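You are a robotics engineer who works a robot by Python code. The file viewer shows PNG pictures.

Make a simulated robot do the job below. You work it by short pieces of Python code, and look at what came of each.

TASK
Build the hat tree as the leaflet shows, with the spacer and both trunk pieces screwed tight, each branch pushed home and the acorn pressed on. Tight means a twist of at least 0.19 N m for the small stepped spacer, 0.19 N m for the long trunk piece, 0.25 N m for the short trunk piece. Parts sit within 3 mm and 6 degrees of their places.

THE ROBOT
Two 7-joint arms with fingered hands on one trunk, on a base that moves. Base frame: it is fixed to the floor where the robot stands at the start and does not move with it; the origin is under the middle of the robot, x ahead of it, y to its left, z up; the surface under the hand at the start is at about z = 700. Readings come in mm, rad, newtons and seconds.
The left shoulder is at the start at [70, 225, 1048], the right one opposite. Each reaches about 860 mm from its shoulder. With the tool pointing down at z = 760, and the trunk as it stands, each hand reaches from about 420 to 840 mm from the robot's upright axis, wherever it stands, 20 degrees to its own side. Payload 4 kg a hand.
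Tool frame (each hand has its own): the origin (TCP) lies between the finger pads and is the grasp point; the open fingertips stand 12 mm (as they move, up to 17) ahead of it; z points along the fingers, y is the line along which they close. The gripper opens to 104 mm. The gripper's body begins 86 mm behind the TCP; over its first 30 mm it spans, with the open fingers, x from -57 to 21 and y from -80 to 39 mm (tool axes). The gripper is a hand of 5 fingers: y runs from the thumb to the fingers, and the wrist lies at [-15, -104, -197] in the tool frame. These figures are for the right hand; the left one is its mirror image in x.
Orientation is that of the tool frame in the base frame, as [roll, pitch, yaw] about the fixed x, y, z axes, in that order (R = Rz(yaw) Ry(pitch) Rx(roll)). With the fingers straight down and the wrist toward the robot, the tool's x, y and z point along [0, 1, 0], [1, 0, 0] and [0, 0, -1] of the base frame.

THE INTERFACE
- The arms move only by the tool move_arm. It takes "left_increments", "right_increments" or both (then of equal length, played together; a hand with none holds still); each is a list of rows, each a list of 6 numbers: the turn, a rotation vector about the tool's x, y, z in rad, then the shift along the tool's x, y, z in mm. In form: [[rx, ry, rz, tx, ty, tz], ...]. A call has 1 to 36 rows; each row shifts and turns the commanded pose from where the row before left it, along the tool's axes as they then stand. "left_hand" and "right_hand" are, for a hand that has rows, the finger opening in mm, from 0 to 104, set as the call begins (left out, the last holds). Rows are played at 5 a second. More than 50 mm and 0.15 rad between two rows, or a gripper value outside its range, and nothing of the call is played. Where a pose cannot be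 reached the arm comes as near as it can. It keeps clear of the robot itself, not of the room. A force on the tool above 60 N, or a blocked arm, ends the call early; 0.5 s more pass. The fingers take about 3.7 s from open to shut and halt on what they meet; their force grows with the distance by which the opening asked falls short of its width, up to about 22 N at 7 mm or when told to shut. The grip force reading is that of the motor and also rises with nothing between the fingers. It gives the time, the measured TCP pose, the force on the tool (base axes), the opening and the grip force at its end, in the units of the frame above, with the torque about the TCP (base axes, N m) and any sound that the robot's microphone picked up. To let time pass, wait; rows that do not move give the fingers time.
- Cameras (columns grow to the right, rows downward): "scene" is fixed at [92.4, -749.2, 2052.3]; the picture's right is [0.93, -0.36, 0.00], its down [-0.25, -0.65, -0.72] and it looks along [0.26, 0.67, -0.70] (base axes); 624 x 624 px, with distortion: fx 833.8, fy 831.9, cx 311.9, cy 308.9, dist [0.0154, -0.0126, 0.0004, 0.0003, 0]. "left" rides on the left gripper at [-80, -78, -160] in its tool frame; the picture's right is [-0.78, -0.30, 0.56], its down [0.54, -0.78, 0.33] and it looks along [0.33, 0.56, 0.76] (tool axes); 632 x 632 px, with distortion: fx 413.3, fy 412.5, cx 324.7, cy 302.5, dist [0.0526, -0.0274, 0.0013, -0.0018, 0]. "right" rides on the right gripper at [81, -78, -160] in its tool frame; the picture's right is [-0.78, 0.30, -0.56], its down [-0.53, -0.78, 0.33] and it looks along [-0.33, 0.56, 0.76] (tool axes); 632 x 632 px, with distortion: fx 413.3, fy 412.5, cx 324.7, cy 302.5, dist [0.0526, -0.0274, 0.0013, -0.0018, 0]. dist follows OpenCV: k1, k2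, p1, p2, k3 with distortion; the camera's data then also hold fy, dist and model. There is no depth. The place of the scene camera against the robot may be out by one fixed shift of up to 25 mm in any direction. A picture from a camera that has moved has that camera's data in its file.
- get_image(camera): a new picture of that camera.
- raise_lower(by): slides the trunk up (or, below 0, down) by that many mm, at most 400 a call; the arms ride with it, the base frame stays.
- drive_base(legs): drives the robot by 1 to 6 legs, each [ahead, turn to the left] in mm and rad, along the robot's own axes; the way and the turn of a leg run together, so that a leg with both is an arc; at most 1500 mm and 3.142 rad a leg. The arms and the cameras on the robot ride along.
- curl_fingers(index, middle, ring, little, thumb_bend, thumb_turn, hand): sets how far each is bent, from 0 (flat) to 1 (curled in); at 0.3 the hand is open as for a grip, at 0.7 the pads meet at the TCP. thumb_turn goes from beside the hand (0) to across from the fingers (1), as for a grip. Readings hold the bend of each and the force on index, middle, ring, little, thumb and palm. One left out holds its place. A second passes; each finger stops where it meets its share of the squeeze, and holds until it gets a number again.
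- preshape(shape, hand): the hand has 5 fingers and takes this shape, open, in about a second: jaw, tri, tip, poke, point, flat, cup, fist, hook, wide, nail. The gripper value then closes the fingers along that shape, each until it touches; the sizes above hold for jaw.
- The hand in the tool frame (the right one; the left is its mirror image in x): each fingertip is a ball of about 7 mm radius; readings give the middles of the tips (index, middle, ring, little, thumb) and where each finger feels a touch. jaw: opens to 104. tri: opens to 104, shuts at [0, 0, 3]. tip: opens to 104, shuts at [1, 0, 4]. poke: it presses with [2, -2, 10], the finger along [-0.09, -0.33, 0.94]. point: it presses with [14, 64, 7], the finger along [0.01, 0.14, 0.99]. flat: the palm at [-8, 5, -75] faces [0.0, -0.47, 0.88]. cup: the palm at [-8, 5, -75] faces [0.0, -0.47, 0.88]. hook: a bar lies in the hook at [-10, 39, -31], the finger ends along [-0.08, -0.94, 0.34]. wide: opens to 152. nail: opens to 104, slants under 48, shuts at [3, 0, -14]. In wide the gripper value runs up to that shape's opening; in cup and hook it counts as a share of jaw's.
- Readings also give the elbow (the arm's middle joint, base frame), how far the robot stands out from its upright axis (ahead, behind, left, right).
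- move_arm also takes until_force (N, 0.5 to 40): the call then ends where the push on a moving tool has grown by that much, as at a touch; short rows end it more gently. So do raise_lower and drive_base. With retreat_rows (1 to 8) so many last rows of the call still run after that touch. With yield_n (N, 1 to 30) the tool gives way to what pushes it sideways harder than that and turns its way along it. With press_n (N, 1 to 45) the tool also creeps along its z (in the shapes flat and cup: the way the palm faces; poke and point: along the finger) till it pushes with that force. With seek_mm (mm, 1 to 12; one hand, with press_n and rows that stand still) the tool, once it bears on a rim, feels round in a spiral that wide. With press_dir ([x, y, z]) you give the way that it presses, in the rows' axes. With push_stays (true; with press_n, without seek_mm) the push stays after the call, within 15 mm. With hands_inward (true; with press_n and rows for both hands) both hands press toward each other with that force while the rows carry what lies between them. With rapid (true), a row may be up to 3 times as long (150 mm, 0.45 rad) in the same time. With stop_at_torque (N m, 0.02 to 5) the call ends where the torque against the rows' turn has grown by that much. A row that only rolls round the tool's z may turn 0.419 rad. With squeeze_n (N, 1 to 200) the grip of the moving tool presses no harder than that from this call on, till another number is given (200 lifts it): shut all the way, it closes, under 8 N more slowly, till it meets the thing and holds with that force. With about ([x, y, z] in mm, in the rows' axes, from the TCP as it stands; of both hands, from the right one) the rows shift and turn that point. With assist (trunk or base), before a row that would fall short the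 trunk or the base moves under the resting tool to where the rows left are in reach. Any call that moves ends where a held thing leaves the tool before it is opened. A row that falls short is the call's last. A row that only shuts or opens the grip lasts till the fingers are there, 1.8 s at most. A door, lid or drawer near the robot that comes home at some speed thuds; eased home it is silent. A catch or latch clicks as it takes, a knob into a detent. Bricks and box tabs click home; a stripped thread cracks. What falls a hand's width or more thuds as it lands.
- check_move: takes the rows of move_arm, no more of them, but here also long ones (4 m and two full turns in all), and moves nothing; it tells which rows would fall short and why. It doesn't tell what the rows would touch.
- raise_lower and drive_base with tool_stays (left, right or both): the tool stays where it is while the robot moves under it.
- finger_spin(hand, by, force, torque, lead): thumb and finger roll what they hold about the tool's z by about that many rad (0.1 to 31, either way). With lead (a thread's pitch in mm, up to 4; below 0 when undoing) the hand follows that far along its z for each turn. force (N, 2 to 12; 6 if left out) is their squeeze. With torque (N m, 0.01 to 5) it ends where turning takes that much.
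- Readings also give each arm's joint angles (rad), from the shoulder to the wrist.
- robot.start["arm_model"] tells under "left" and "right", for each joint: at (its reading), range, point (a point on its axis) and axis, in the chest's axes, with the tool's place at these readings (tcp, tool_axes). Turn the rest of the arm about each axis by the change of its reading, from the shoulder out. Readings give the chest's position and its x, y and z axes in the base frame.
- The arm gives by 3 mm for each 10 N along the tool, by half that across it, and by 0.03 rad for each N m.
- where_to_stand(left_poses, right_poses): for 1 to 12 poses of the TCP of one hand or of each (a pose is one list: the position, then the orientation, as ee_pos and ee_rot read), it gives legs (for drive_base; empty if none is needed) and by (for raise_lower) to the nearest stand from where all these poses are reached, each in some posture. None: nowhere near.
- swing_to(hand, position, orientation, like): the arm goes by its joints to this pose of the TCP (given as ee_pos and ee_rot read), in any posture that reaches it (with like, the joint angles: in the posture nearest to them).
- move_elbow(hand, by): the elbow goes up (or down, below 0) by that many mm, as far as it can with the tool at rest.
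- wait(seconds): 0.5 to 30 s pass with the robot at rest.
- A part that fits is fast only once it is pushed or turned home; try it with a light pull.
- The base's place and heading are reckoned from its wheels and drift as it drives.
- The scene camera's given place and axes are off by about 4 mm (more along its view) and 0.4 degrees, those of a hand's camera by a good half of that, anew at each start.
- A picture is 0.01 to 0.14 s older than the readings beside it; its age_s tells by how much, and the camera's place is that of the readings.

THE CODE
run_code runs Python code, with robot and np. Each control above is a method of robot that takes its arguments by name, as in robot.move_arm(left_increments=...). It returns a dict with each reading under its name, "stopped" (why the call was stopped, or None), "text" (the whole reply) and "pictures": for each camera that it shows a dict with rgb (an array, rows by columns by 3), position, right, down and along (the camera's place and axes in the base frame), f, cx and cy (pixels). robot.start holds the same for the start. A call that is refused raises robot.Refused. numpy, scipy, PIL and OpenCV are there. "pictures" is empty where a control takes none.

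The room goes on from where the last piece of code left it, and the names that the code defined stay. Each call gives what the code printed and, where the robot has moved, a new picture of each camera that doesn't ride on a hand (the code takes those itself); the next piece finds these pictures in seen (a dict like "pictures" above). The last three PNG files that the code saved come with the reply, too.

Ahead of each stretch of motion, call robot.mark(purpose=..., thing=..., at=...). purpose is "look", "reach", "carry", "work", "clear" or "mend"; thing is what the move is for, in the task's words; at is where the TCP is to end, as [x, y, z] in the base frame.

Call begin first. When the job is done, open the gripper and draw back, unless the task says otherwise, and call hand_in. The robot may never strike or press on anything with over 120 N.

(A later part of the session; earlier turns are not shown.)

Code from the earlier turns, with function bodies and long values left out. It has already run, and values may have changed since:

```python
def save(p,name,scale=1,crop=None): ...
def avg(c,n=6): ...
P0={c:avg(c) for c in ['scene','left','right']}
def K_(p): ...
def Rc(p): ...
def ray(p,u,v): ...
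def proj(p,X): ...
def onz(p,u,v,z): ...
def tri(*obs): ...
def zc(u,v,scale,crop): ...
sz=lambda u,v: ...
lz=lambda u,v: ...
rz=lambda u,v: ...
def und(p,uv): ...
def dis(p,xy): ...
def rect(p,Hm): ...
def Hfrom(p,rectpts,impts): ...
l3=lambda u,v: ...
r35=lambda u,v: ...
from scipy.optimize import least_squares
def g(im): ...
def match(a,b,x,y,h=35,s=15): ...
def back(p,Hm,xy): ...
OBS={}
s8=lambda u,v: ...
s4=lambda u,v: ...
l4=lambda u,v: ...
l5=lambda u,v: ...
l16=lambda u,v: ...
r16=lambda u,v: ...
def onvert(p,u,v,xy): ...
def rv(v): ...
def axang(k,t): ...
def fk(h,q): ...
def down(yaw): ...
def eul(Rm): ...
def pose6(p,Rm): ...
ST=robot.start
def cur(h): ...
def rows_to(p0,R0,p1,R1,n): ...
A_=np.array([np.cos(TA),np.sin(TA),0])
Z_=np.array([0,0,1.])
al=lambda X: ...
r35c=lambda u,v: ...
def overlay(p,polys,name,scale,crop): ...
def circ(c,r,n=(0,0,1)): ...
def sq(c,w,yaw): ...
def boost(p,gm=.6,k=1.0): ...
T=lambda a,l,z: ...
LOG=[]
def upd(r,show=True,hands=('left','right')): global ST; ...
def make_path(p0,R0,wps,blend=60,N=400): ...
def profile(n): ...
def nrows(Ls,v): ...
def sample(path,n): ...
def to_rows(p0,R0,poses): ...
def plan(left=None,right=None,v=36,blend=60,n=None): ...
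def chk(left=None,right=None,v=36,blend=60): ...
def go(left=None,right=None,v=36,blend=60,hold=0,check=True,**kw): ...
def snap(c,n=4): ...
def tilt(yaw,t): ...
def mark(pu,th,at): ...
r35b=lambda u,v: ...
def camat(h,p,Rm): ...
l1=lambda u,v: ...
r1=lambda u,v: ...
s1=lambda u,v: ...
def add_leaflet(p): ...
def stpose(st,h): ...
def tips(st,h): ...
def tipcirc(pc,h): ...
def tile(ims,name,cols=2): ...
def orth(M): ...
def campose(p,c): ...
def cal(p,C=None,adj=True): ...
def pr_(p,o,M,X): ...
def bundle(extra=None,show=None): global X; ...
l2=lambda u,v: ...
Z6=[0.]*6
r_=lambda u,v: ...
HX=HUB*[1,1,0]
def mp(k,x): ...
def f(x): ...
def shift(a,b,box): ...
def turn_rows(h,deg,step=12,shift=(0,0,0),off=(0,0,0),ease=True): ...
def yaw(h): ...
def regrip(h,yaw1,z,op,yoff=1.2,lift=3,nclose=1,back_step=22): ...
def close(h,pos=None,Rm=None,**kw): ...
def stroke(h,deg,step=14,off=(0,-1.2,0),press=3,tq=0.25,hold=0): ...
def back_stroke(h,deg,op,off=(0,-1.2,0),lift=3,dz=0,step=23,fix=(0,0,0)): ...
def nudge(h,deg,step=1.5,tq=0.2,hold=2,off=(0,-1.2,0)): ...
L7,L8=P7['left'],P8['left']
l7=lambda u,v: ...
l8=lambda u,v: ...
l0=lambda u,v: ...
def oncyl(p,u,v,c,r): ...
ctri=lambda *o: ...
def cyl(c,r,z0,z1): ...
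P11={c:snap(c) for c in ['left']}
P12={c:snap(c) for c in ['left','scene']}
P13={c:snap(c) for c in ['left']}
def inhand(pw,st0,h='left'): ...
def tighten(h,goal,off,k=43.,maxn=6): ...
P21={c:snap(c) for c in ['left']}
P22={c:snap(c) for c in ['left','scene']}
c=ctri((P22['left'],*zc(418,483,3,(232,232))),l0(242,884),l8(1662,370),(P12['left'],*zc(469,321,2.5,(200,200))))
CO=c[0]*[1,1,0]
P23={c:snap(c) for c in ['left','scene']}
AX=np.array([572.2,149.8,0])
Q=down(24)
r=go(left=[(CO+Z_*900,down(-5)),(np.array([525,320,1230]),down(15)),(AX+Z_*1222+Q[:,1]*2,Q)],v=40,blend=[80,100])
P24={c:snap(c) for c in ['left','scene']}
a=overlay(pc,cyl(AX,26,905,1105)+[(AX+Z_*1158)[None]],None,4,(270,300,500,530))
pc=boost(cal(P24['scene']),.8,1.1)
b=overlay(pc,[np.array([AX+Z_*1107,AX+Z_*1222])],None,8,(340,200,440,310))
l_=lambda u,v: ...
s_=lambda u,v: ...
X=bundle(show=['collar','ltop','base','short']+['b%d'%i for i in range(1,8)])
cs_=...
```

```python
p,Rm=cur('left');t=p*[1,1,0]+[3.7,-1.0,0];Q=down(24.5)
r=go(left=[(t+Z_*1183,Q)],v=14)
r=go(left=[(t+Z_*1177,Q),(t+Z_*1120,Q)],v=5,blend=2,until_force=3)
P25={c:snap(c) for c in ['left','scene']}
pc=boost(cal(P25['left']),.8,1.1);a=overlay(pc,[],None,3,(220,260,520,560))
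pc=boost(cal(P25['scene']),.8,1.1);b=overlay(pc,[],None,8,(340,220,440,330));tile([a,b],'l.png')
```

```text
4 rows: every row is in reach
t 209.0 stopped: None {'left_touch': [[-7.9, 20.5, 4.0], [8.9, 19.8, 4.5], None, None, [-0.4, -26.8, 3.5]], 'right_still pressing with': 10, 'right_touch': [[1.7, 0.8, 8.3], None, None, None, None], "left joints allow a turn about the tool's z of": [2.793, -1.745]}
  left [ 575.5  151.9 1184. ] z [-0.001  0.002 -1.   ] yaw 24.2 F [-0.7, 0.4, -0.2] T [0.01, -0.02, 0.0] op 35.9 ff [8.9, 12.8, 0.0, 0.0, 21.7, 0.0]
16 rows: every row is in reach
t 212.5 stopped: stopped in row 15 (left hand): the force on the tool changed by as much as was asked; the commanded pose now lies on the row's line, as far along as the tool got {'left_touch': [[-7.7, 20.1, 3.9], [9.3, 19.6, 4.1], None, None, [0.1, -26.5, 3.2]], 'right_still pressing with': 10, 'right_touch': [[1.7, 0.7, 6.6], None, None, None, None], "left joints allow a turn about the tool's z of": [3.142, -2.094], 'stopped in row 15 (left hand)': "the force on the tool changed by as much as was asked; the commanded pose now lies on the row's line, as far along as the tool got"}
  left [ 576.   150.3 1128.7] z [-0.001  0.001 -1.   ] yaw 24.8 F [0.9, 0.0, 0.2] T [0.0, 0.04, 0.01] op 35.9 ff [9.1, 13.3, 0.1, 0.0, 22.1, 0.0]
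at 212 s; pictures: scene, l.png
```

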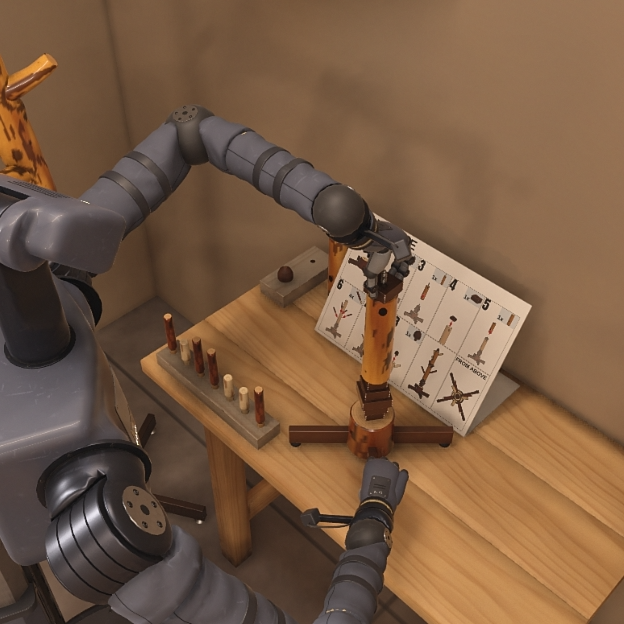

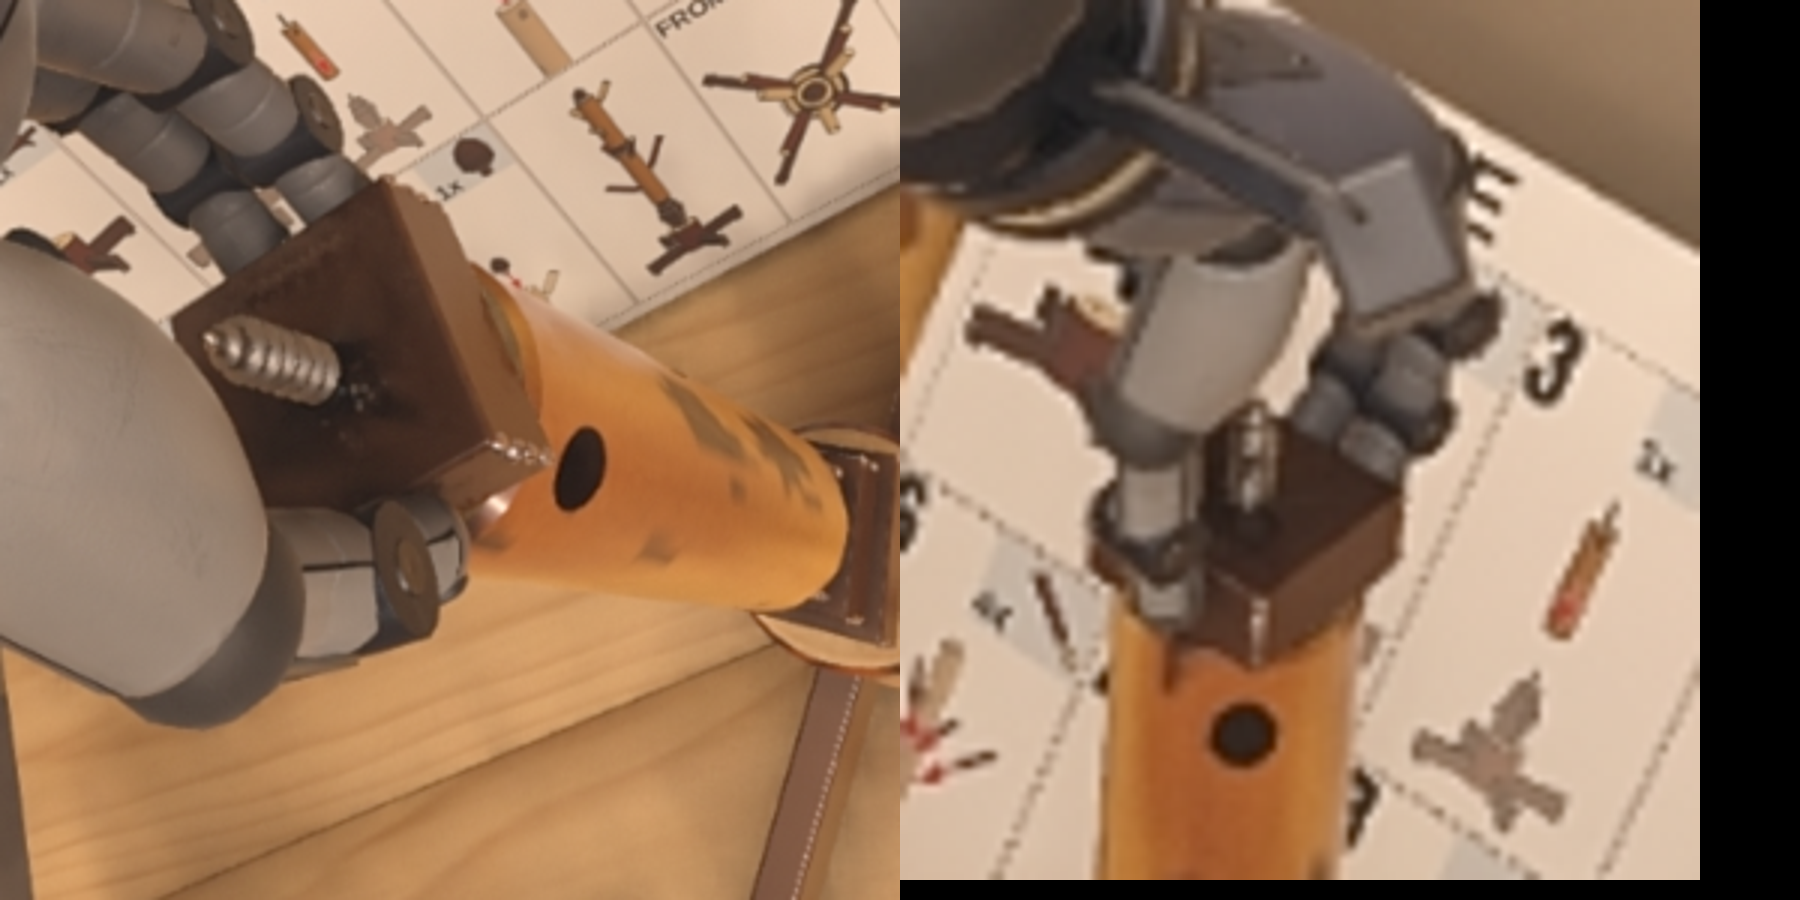

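```python
r=upd(robot.move_arm(left_increments=[Z6]*3,press_n=4),hands=['left'])
mark('clear','collar',AX+Z_*1200)
r=upd(robot.move_arm(left_increments=[Z6],left_hand=66),hands=['left'])
def azv(a,e=0): a,e=np.radians([a,e]);return np.array([np.cos(a)*np.cos(e),np.sin(a)*np.cos(e),np.sin(e)])
def side(h,az):  # handshake pose, tool z pointing along azimuth az
    z=azv(az);x=Z_*(1 if h=='right' else -1);return np.c_[x,np.cross(z,x),z]
AX=np.array([572.7,150.2,0]);SH=X['short']*[1,1,0];QA=side('right',85)
p,Rm=cur('left');pr,Rr=cur('right');Q=down(27)
wl=[(p*[1,1,0]+Z_*1205,Rm),(np.array([600,330,1200]),Q),(SH+Z_*1050-A_*8,Q),(SH+Z_*915+Q[:,1]*2,Q)]
wr=[(pr+Z_*60-azv(68)*10,Rr),(AX+Z_*879-QA[:,2]*95,QA)]
chk(left=wl+[(SH+Z_*864+Q[:,1]*3,Q)],right=wr,blend=50)
```

```text
t 213.2 stopped: None {'left_mean force': [0.01, -0.2, 1.77], 'left_touch': [[-7.4, 20.2, 3.9], [9.1, 20.0, 4.7], None, None, [0.3, -25.9, 2.2]], 'right_mean force': [0.48, -0.02, 9.39], 'right_still pressing with': 10, 'right_touch': [[3.1, 0.9, 7.3], None, None, None, None], "left joints allow a turn about the tool's z of": [3.142, -2.094]}
  left [ 576.1  150.1 1128.2] z [ 0.001 -0.001 -1.   ] yaw 24.8 F [0.5, 1.0, 4.8] T [-0.03, 0.03, 0.02] op 35.9 ff [9.2, 13.5, 0.0, 0.0, 22.4, 0.0]
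t 215.6 stopped: None {'left_mean force': [-0.08, 0.01, 0.01], 'right_mean force': [-0.42, -0.24, 10.05], 'right_still pressing with': 10, 'right_touch': [[1.6, 1.3, 7.6], None, None, None, None], "left joints allow a turn about the tool's z of": [3.142, -2.094]}
  left [ 576.7  150.  1127.8] z [ 0.002  0.003 -1.   ] yaw 24.8 F [-0.8, 0.5, 0.1] T [0.0, -0.01, 0.0] op 66.8 ff [0.0, 0.1, 0.0, 0.1, 0.1, 0.0]
24 rows: every row is in reach
at 216 s; pictures: scene
```

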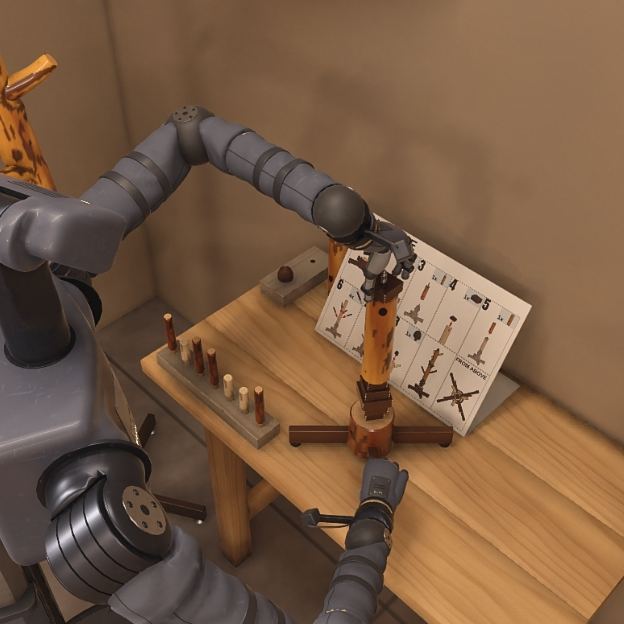

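```python
mark('reach','short trunk piece',SH+Z_*864)
r=go(left=wl,right=wr,blend=50,left_hand=70)
P26={c:snap(c) for c in P0}
pc=boost(cal(P26['left']),.8,1.1);overlay(pc,cyl(SH,26,703,878)+[(X['short'])[None]],'l.png',2.5,(232,200,632,600))
pc=boost(cal(P26['right']),.8,1.1);overlay(pc,cyl(AX,26,905,1000),'r.png',1.5,(0,0,632,632))
```

```text
23 rows: every row is in reach
t 221.4 stopped: None {"left joints allow a turn about the tool's z of": [0.175, -0.873], "right joints allow a turn about the tool's z of": [2.618, -0.873]}
  left [683.7 567.8 908.1] z [-0.002 -0.006 -1.   ] yaw 26.9 F [0.2, 0.2, -0.9] T [-0.02, 0.01, 0.0] op 69.5 ff [0.1, 0.0, 0.0, 0.0, 0.1, 0.0]
  right [565.   56.2 872.7] z [ 0.092  0.996 -0.007] yaw -5.3 F [0.3, 0.4, 0.2] T [0.01, 0.02, 0.0] op 0.2 ff [0.0, 0.1, 0.0, 0.0, 0.0, 0.0]
at 221 s; pictures: scene, l.png, r.png
```

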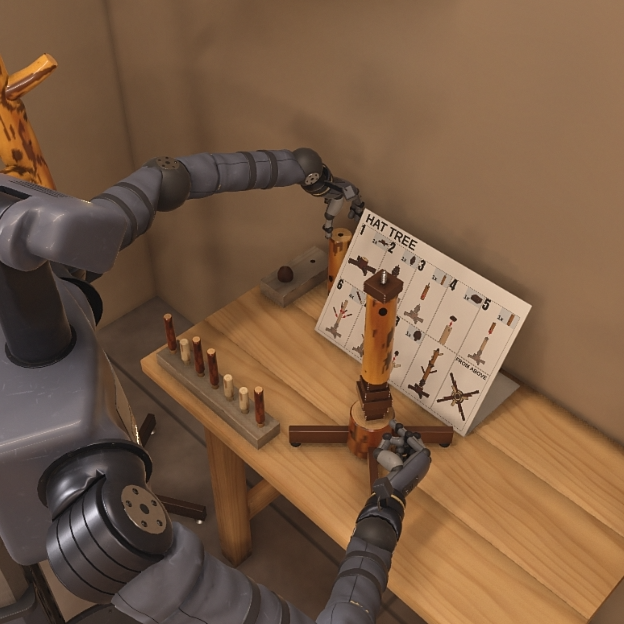

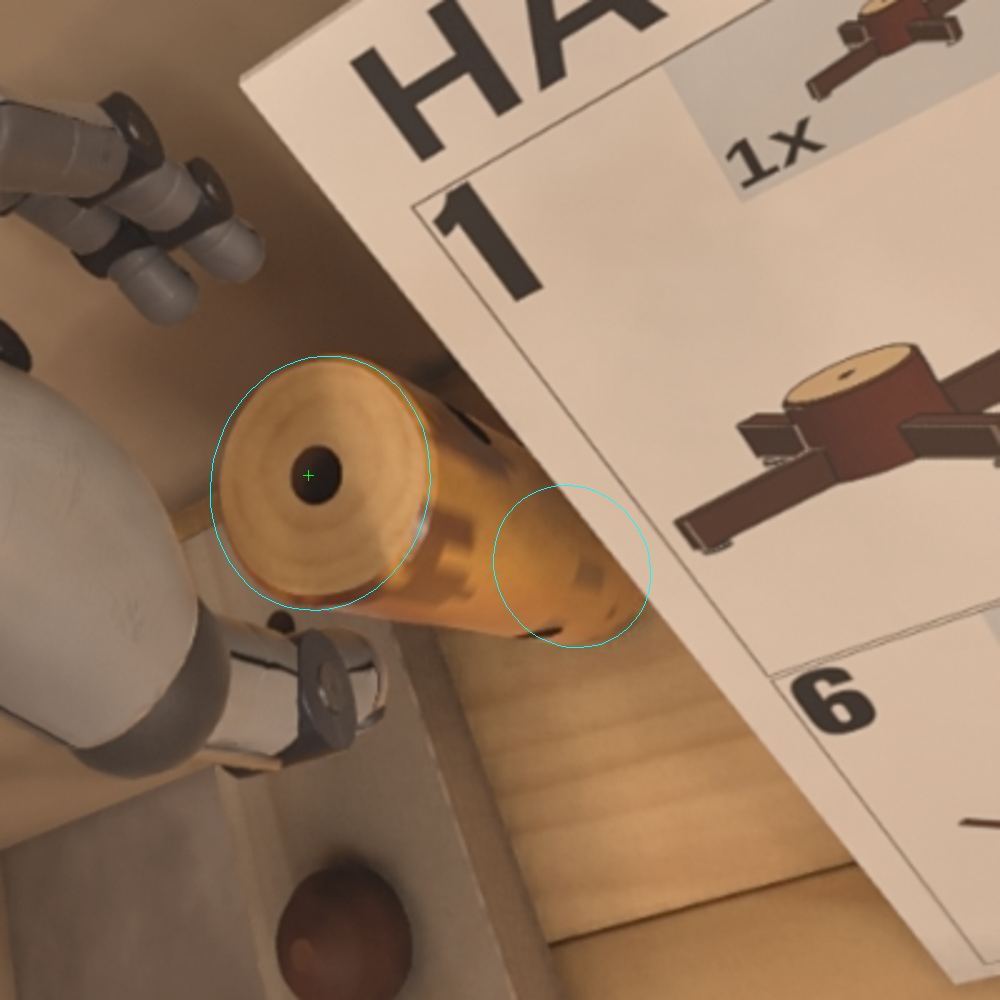

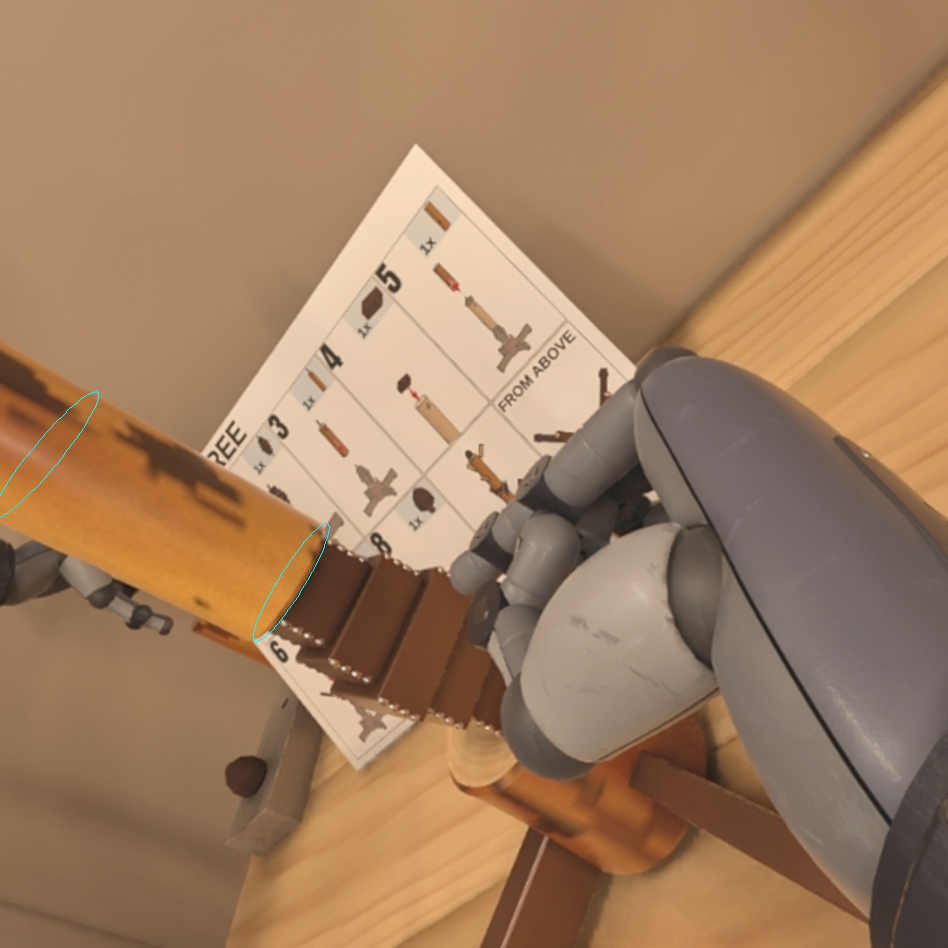

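```python
print([l['chest position'] for l in LOG[-3:]])
pc=cal(P26['left']);c=onz(pc,*zc(316,475,2.5,(232,200)),879.5);print(c)
print(oncyl(P26['left'],*zc(472,428,2.5,(232,200)),c,26),oncyl(P26['left'],*zc(538,633,2.5,(232,200)),c,26))
SH=c*[1,1,0];Q=down(27)
r=go(left=[(SH+Z_*864+Q[:,1]*3,Q)],v=14)
assert np.linalg.norm(r['left_wrist_force'])<3
r=close('left')
P27={c:snap(c) for c in ['left']}
pc=boost(cal(P27['left']),.8,1.1);overlay(pc,cyl(SH,26,703,878)+[(SH+Z_*879.5)[None]],'l.png',2.5,(200,200,600,600))
```

```text
[[-1.4, -0.7, 1247.7], [-0.9, -0.6, 1247.6], [0.2, 1.0, 1246.5]]
[682.722 568.64  879.5  ]
(-52.5, 846.3) (-159.6, 768.4)
5 rows: every row is in reach
t 222.9 stopped: None {"left joints allow a turn about the tool's z of": [0.0, -0.524]}
  left [685.9 571.5 866.3] z [ 0.001  0.001 -1.   ] yaw 26.9 F [0.4, 0.3, -0.4] T [0.01, 0.0, -0.01] op 69.5 ff [0.0, 0.0, 0.1, 0.1, 0.1, 0.1]
t 224.8 stopped: None {'left_mean force': [-0.17, -0.14, 0.11], 'left_touch': [[-8.4, 23.8, 4.0], [9.3, 24.2, 4.1], None, None, [0.2, -26.4, 3.0]], 'right_mean force': [-0.02, 0.06, 0.08], "left joints allow a turn about the tool's z of": [0.0, -0.524]}
  left [685.5 571.6 866.2] z [-0.001  0.002 -1.   ] yaw 26.9 F [-1.3, -0.7, -1.0] T [-0.06, 0.01, 0.03] op 40.0 ff [9.7, 10.8, 0.0, 0.0, 21.1, 0.1]
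at 225 s; pictures: scene, l.png
```

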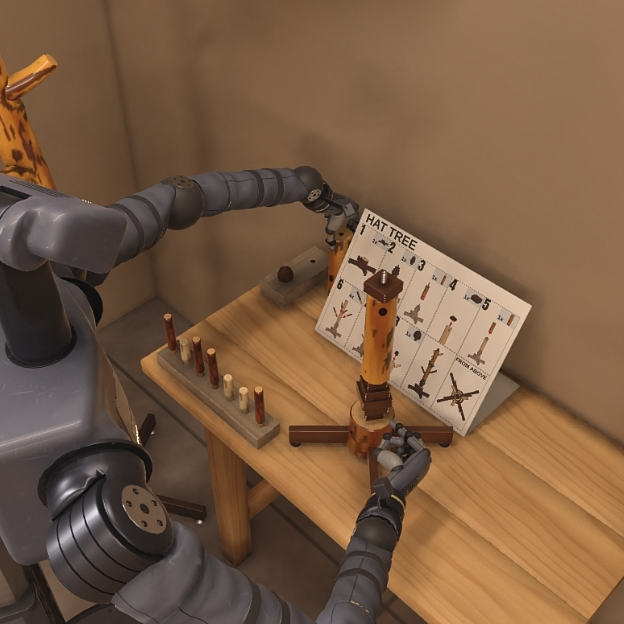

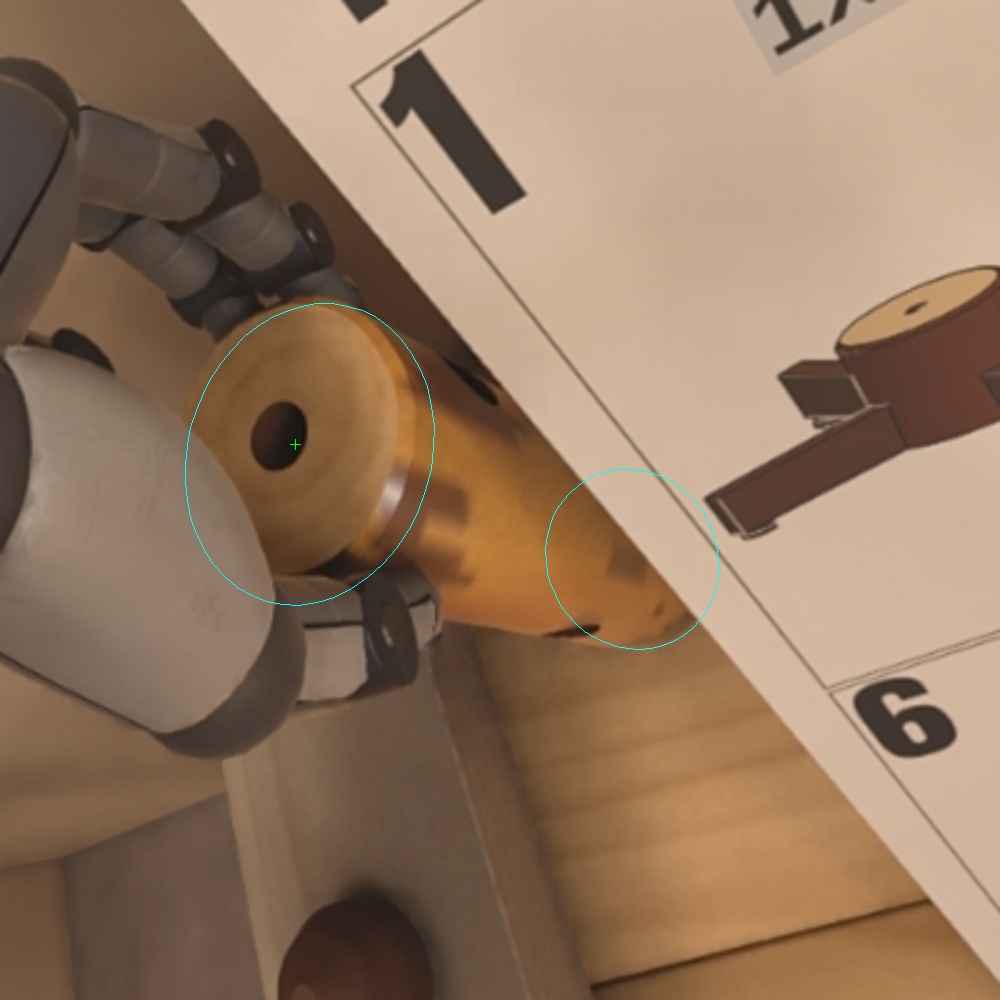

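```python
mark('carry','short trunk piece',AX+Z_*1308)
r=upd(robot.raise_lower(by=190));assert not r['stopped']
upd(robot.preshape(shape='tri',hand='right'),False)
QA=side('right',100);p,Rm=cur('left');Q=down(29)
wl=[(p+Z_*140-A_*15,Rm),(np.array([600,310,1358]),Q),(AX+Z_*1340+Q[:,1]*2,Q)]
wr=[(AX+Z_*1063-QA[:,2]*55+QA[:,1]*2.5,QA),(AX+Z_*1063-QA[:,2]*2+QA[:,1]*2.5,QA)]
r=go(left=wl,right=wr,blend=70,right_hand=70)
P28={c:snap(c) for c in P0}
mod=[inhand(x,P27['left']['st']) for x in cyl(SH,26,703,878)]
a=overlay(boost(cal(P28['left']),.8,1.1),mod+[sq(AX+Z_*1130,45,24.8)],None,3,(250,280,560,580))
b=overlay(boost(cal(P28['scene']),.8,1.1),mod+[sq(AX+Z_*1130,45,24.8)],None,6,(330,160,450,310));tile([a,b],'l.png')
overlay(boost(cal(P28['right']),.8,1.1),mod[:1]+[sq(AX+Z_*1130,45,24.8),circ(AX+Z_*1063,26)],'r.png',2,(0,50,500,600))
```

```text
t 227.7 stopped: None {'left_touch': [[-8.7, 23.0, 3.4], [8.6, 23.9, 4.3], None, None, [2.8, -26.0, 2.9]]}
  left [ 686.9  570.4 1054.5] z [-0.001  0.002 -1.   ] yaw 26.9 F [0.3, 0.8, -1.4] T [0.0, -0.01, -0.02] op 39.7 ff [9.7, 11.6, 0.1, 0.1, 21.6, 0.1]
  right [ 565.3   56.8 1063.4] z [ 0.092  0.996 -0.007] yaw -5.3 F [-0.3, 0.5, -0.5] T [-0.02, 0.0, -0.03] op 0.2 ff [0.0, 0.0, 0.0, 0.0, 0.1, 0.0]
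21 rows: every row is in reach
t 233.9 stopped: None {'left_touch': [[-8.5, 23.5, 3.9], [6.9, 24.4, 4.0], None, None, [1.0, -25.3, 3.3]], "left joints allow a turn about the tool's z of": [3.142, -1.92], "right joints allow a turn about the tool's z of": [1.745, -0.349]}
  left [ 571.   150.8 1341.4] z [-0.002 -0.002 -1.   ] yaw 28.9 F [0.0, -0.9, -1.7] T [-0.03, 0.0, 0.02] op 39.2 ff [10.9, 11.7, 0.0, 0.1, 21.8, 0.0]
  right [ 576.7  149.6 1064.7] z [-0.167  0.986 -0.   ] yaw 9.6 F [0.3, 0.2, -0.3] T [0.0, 0.01, 0.03] op 71.8 ff [0.0, 0.0, 0.0, 0.0, 0.1, 0.1]
at 234 s; pictures: scene, l.png, r.png
```

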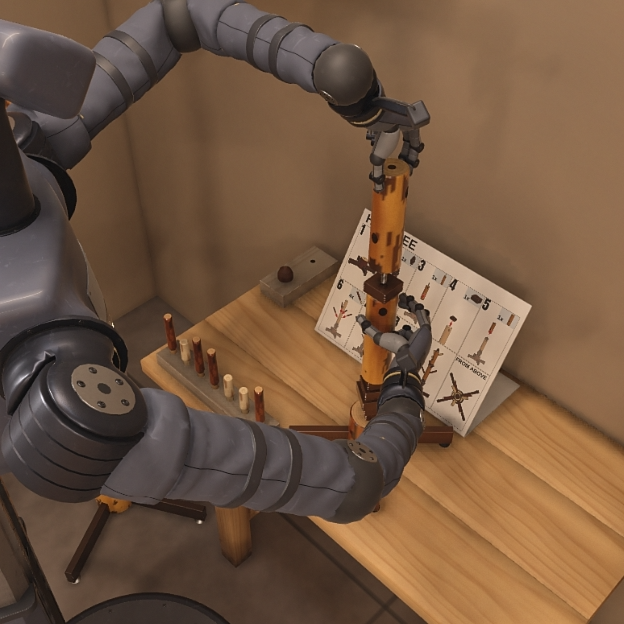

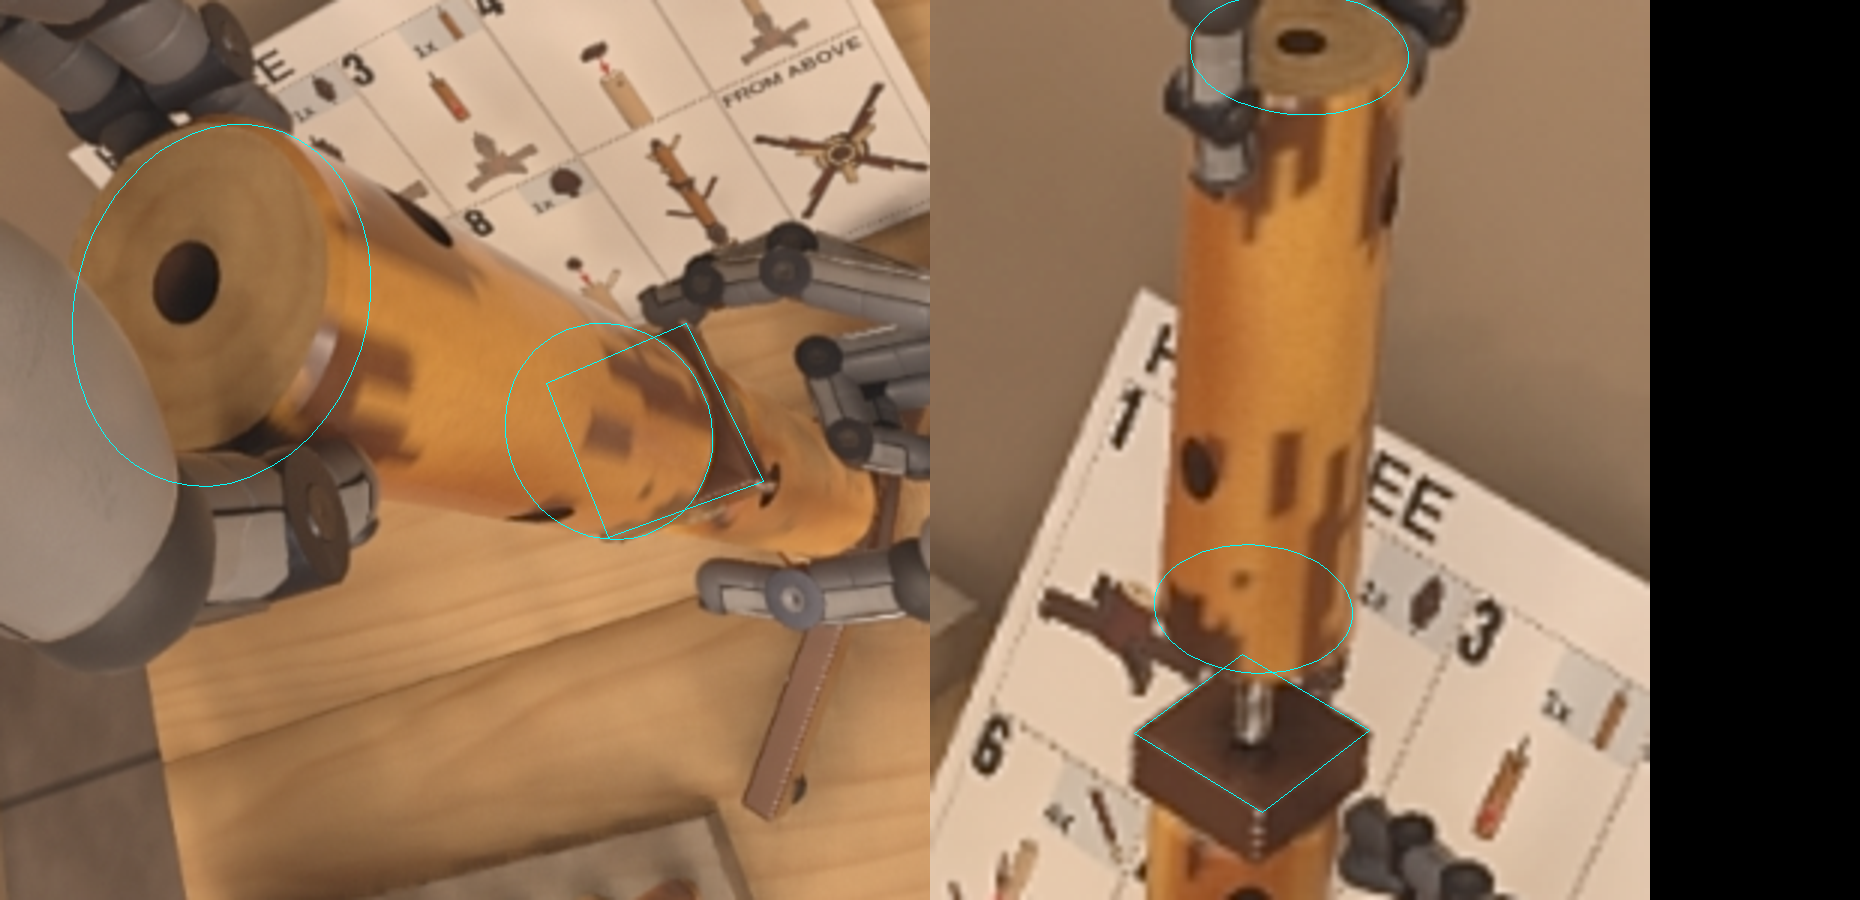

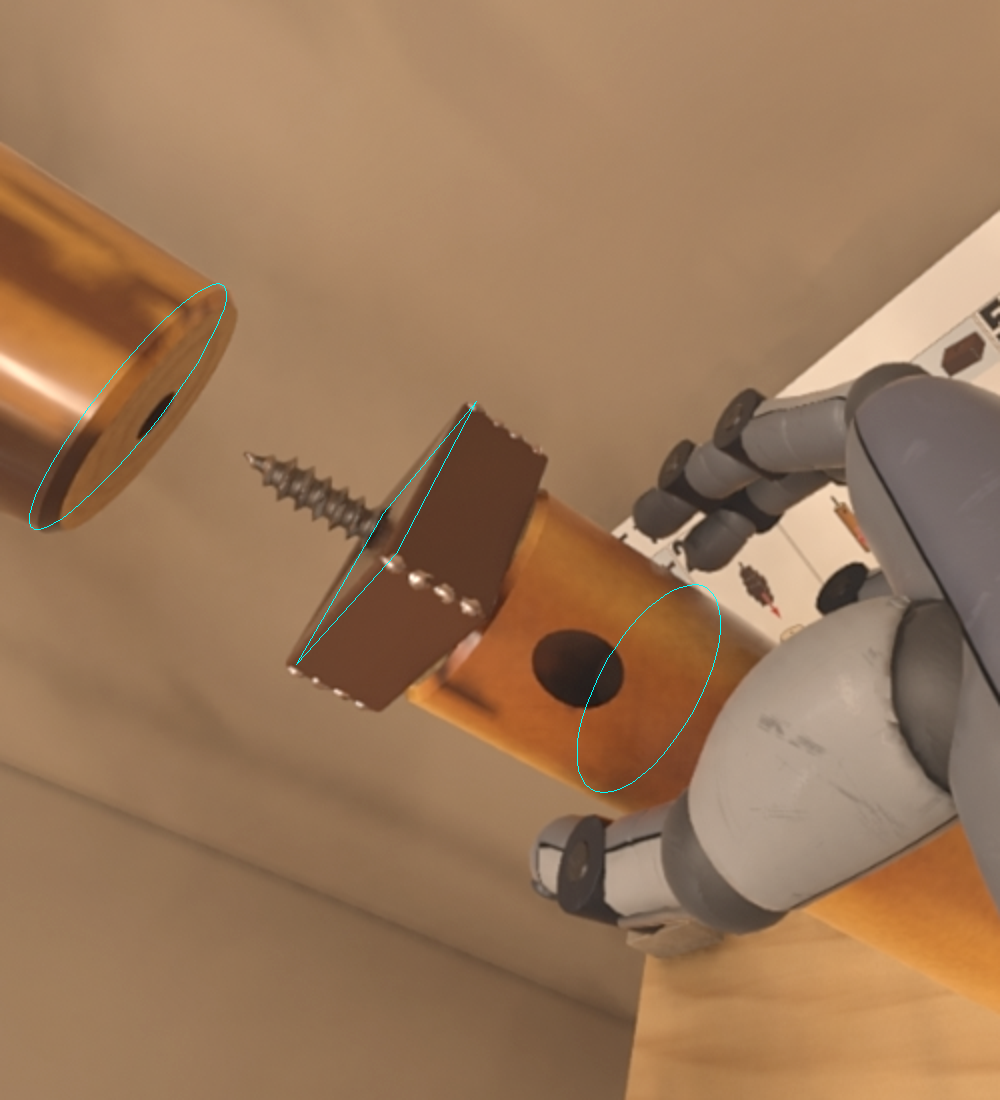

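```python
l_=lambda u,v:(P28['left'],)+zc(u,v,3,(250,280)); s_=lambda u,v:(P28['scene'],)+zc(u-930,v,6,(330,160)); r_=lambda u,v:(P28['right'],)+zc(u,v,2,(0,50))
top=ctri(l_(186,282),s_(1302,42));print('top',top)
print('collar corner',ctri(l_(760,480),s_(1260,814),r_(386,560)),sq(AX+Z_*1130,45,24.8)[2])
pr=cal(P28['right']);print('tip',onvert(pr,*r_(246,455)[1:],AX),'hole',onvert(pr,*r_(157,416)[1:],AX))
print('S1',ctri(l_(541,515),s_(1201,468)),oncyl(*s_(1201,468),np.array([571.5,151.5,0]),26),'S3',ctri(l_(424,220),s_(1388,195)))
print('H4',oncyl(*r_(578,668),AX,26),oncyl(P25['left'],*zc(580,468,3,(220,260)),AX,26),oncyl(P25['scene'],*zc(344,736,8,(340,220)),AX,26))
print([oncyl(*r_(*uv),AX,26) for uv in [(536,648),(621,689),(594,632),(560,704)]])
ims=[]
for c in ([572.2,151.2,1178],):
    ims.append(overlay(boost(cal(P28['left']),.8,1.1),[circ(c,26)],None,8,(410,370,510,470)))
    ims.append(overlay(boost(cal(P28['scene']),.8,1.1),[circ(c,26)],None,12,(355,235,415,300)))
    ims.append(overlay(boost(pr,.8,1.1),[circ(c,26)],None,4,(0,160,150,360)))
tile(ims,'l.png',3)
```

```text
top (array([ 570.8,  152.4, 1352.8]), [0.6, 0.6])
collar corner (array([ 561. ,  120.7, 1130.4]), [1.0, 0.8, 1.1]) [ 561.713  120.337 1130.   ]
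tip [ 571.262  150.581 1159.53 ] hole [ 569.346  151.048 1175.23 ]
S1 (array([ 545.7,  140.3, 1237.9]), [0.6, 0.6]) (-158.8, 1235.8) S3 (array([ 588. ,  132.7, 1316.3]), [0.1, 0.1])
H4 (-114.5, 1089.1) (-111.7, 1089.8) (-111.6, 1087.3)
[(-116.1, 1098.4), (-113.0, 1079.2), (-98.3, 1090.1), (-132.1, 1087.6)]
at 234 s; pictures: none, as the robot has not moved
```

View /workdir/runs/start0/l.png

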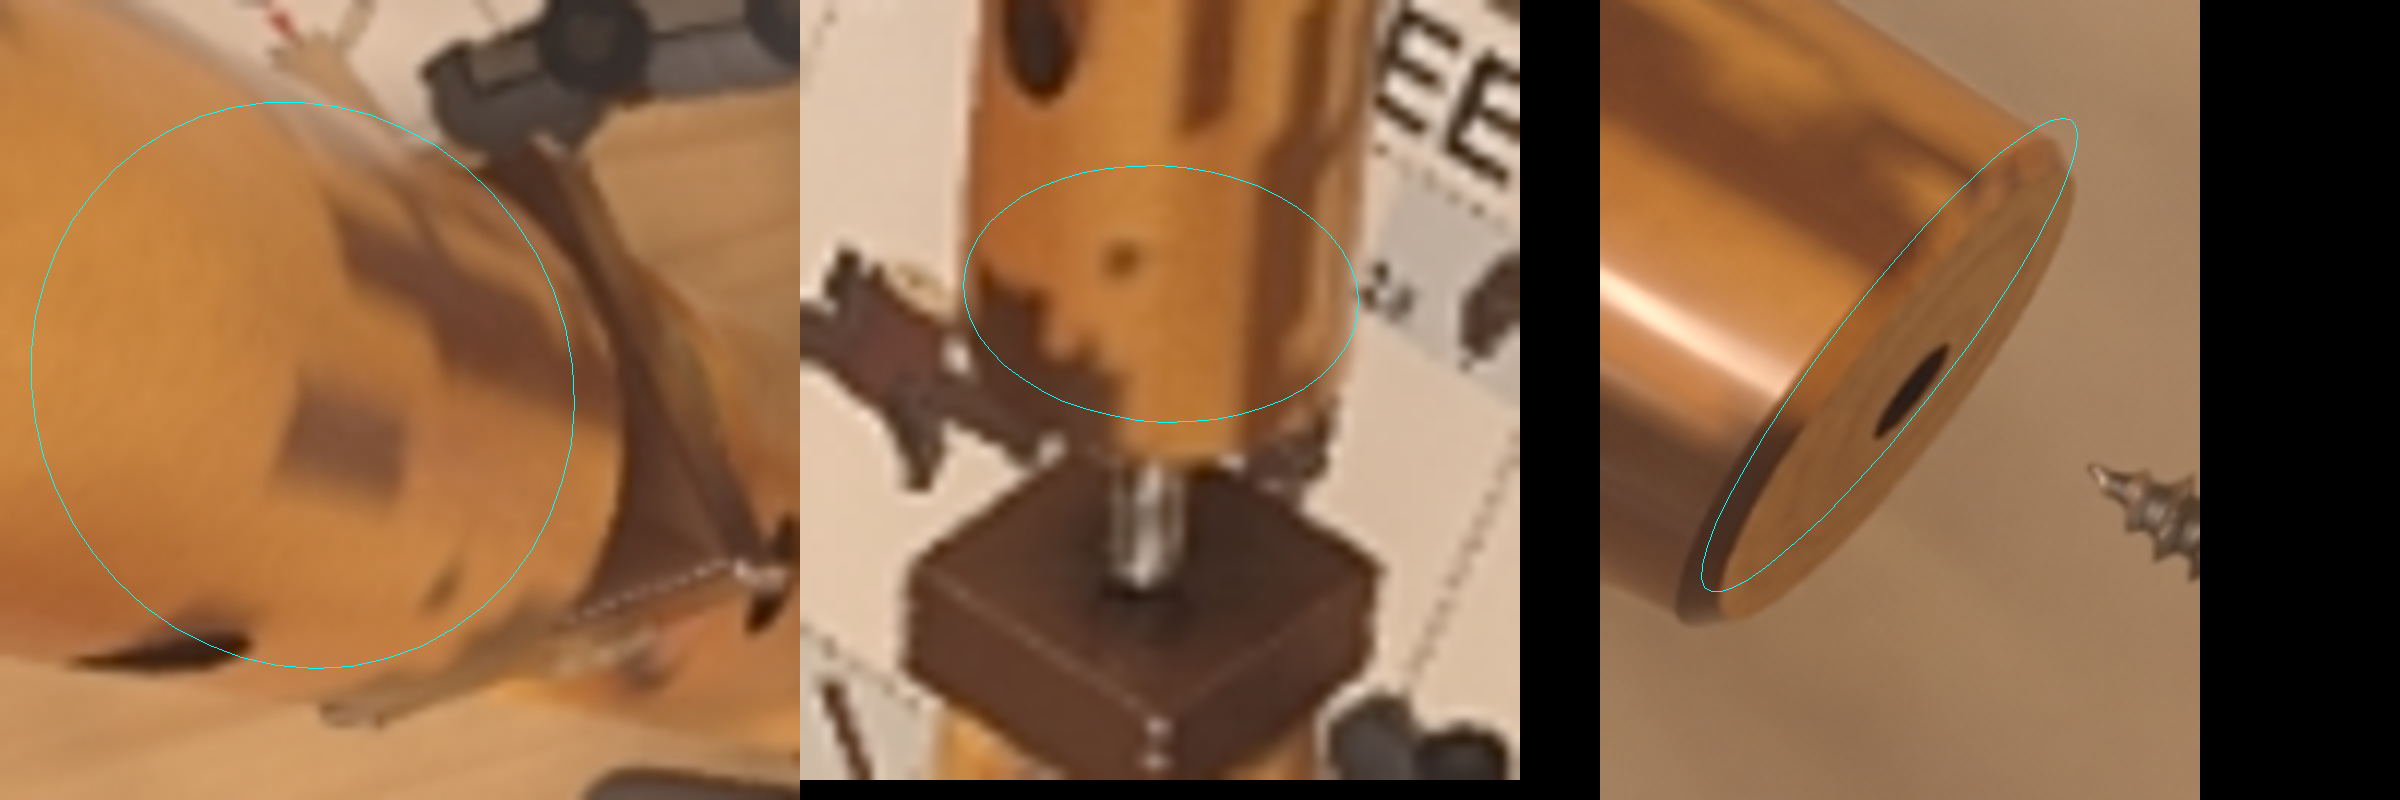

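```python
def f(c):
    r=[]
    for uv in [(500,197),(570,265),(612,350),(626,450),(605,550),(560,625)]:
        r.append(np.linalg.norm(onz(cal(P28['left']),*zc(*uv,8,(410,370)),c[2]+2.5)[:2]-c[:2])-26)
    for uv in [(360,463),(480,440)]:
        r.append(.6*(np.linalg.norm(onz(cal(P28['scene']),*zc(*uv,12,(355,235)),c[2]+1)[:2]-c[:2])-25))
    o,d=ray(pr,*r_(157,416)[1:]);r+=list(2*np.cross(d,c-o-[1.0,-0.3,0]))
    return np.array(r)
s=least_squares(f,[571,148,1175]);print(s.x,s.fun)
pR,RR=cur('right');print(RR.T@(AX+Z_*pR[2]-[1,-.3,0]-pR),ST['right_fingertips'])
```

```text
[ 569.223  146.86  1174.451] [-0.478 -0.196 -0.193 -0.195 -0.166 -0.02   0.603  0.747 -0.306  0.035
  0.267]
[-0.002 -4.779  1.722] [[8.4, 41.7, 3.8], [-8.6, 41.9, 3.2], [-26.0, -7.4, -55.9], [-35.2, -8.7, -62.0], [0.4, -42.9, 3.5]]
at 234 s; pictures: none, as the robot has not moved
```

```python
p,Rm=cur('left');QS=rv([0.029,-0.008,0])@Rm;t=p*[1,1,0]+[1.6,-1.6,0]
a=plan(left=[(t+Z_*1332,QS)],right=[(pR+RR@[0,-2.3,-1.5],RR)],n=2)
r=upd(robot.move_arm(**{k:v+[Z6]*5 for k,v in a.items()},right_hand=0))
P29={c:snap(c) for c in P0}
c=AX+Z_*1167.5
a=overlay(boost(cal(P29['left']),.8,1.1),[circ(c,26),sq(AX+Z_*1130,45,24.8)],None,6,(410,370,520,480))
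b=overlay(boost(cal(P29['right']),.8,1.1),[circ(c,26),sq(AX+Z_*1130,45,24.8),np.array([AX+Z_*1130,AX+Z_*1165])],None,2,(0,150,400,520));tile([a,b],'l.png')
```

```text
t 236.2 stopped: None {'left_mean force': [-0.15, 0.07, -1.72], 'left_touch': [[-7.7, 23.2, 4.0], [9.4, 23.4, 3.7], None, None, [-1.6, -25.5, 2.9]], 'right_mean force': [0.83, 0.7, -0.07], 'right_touch': [[9.4, 23.8, 2.9], [-8.0, 24.2, 4.8], None, None, [0.0, -26.7, 1.9]], "left joints allow a turn about the tool's z of": [3.142, -1.92], "right joints allow a turn about the tool's z of": [1.745, -0.349]}
  left [ 575.8  150.3 1331.6] z [ 0.009  0.024 -1.   ] yaw 29.4 F [-0.7, 0.1, -2.3] T [0.02, 0.0, -0.01] op 39.3 ff [10.7, 10.8, 0.1, 0.0, 21.8, 0.0]
  right [ 574.2  149.  1065.3] z [-0.17   0.985 -0.001] yaw 9.8 F [1.9, 3.3, -0.4] T [-0.02, 0.04, 0.05] op 41.0 ff [12.0, 11.2, 0.0, 0.1, 20.2, 0.1]
at 236 s; pictures: scene, l.png
```

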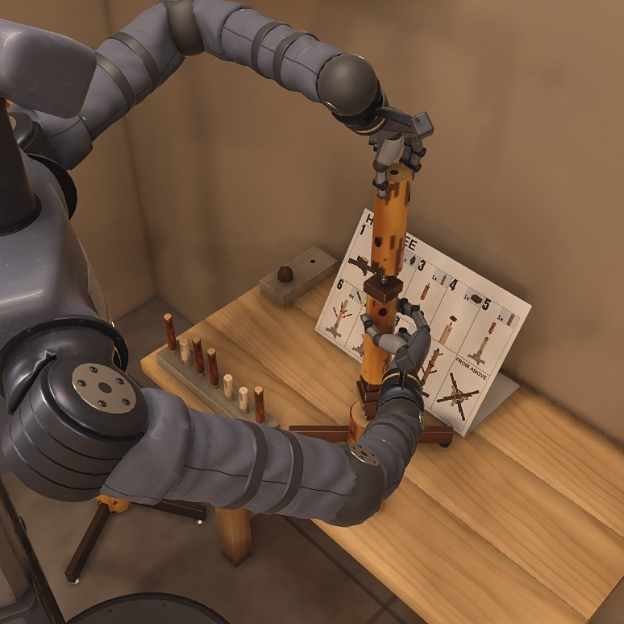

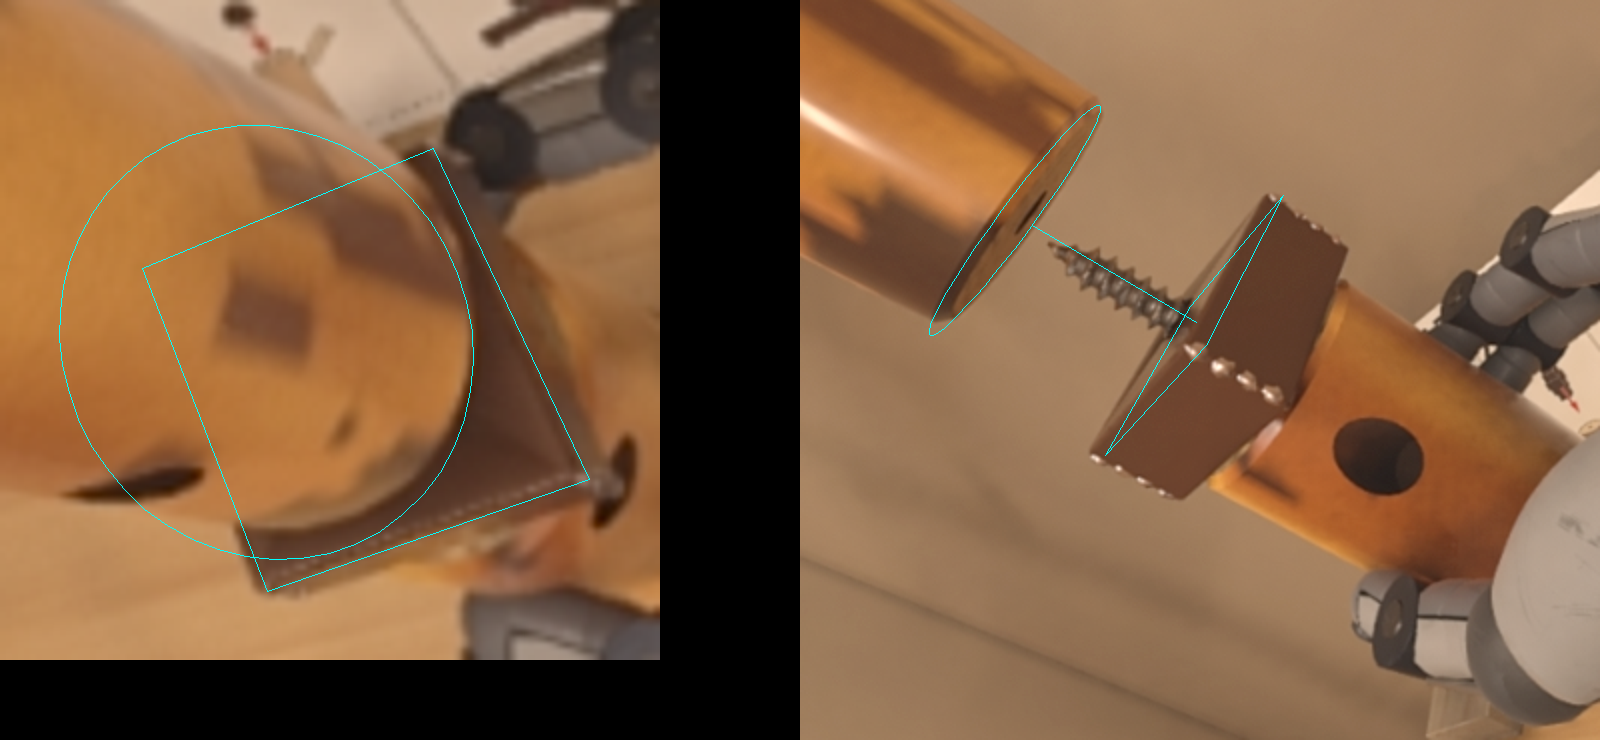

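```python
p,Rm=cur('left');t=p*[1,1,0]+[-3.0,0,0]
r=go(left=[(t+Z_*1329,Rm),(t+Z_*1306,Rm)],v=3.5,blend=2,until_force=3.5)
P30={c:snap(c) for c in ['right']}
b=overlay(boost(cal(P30['right']),.8,1.1),[],'r.png',2,(0,150,400,520))
```

```text
11 rows: every row is in reach
t 238.5 stopped: stopped in row 9 (left hand): the force on the tool changed by as much as was asked; the commanded pose now lies on the row's line, as far along as the tool got {'left_touch': [[-8.0, 22.4, 3.7], [8.1, 23.8, 4.3], None, None, [1.8, -26.1, 3.1]], 'right_touch': [[9.2, 24.4, 2.8], [-7.9, 23.6, 4.5], None, None, [0.3, -27.5, 3.0]], "left joints allow a turn about the tool's z of": [3.84, -1.92], 'stopped in row 9 (left hand)': "the force on the tool changed by as much as was asked; the commanded pose now lies on the row's line, as far along as the tool got"}
  left [ 574.   148.9 1312.6] z [ 0.008  0.026 -1.   ] yaw 29.3 F [2.3, -1.2, -2.0] T [-0.02, 0.01, 0.01] op 39.0 ff [10.4, 12.5, 0.0, 0.1, 21.4, 0.1]
at 238 s; pictures: scene, r.png
```

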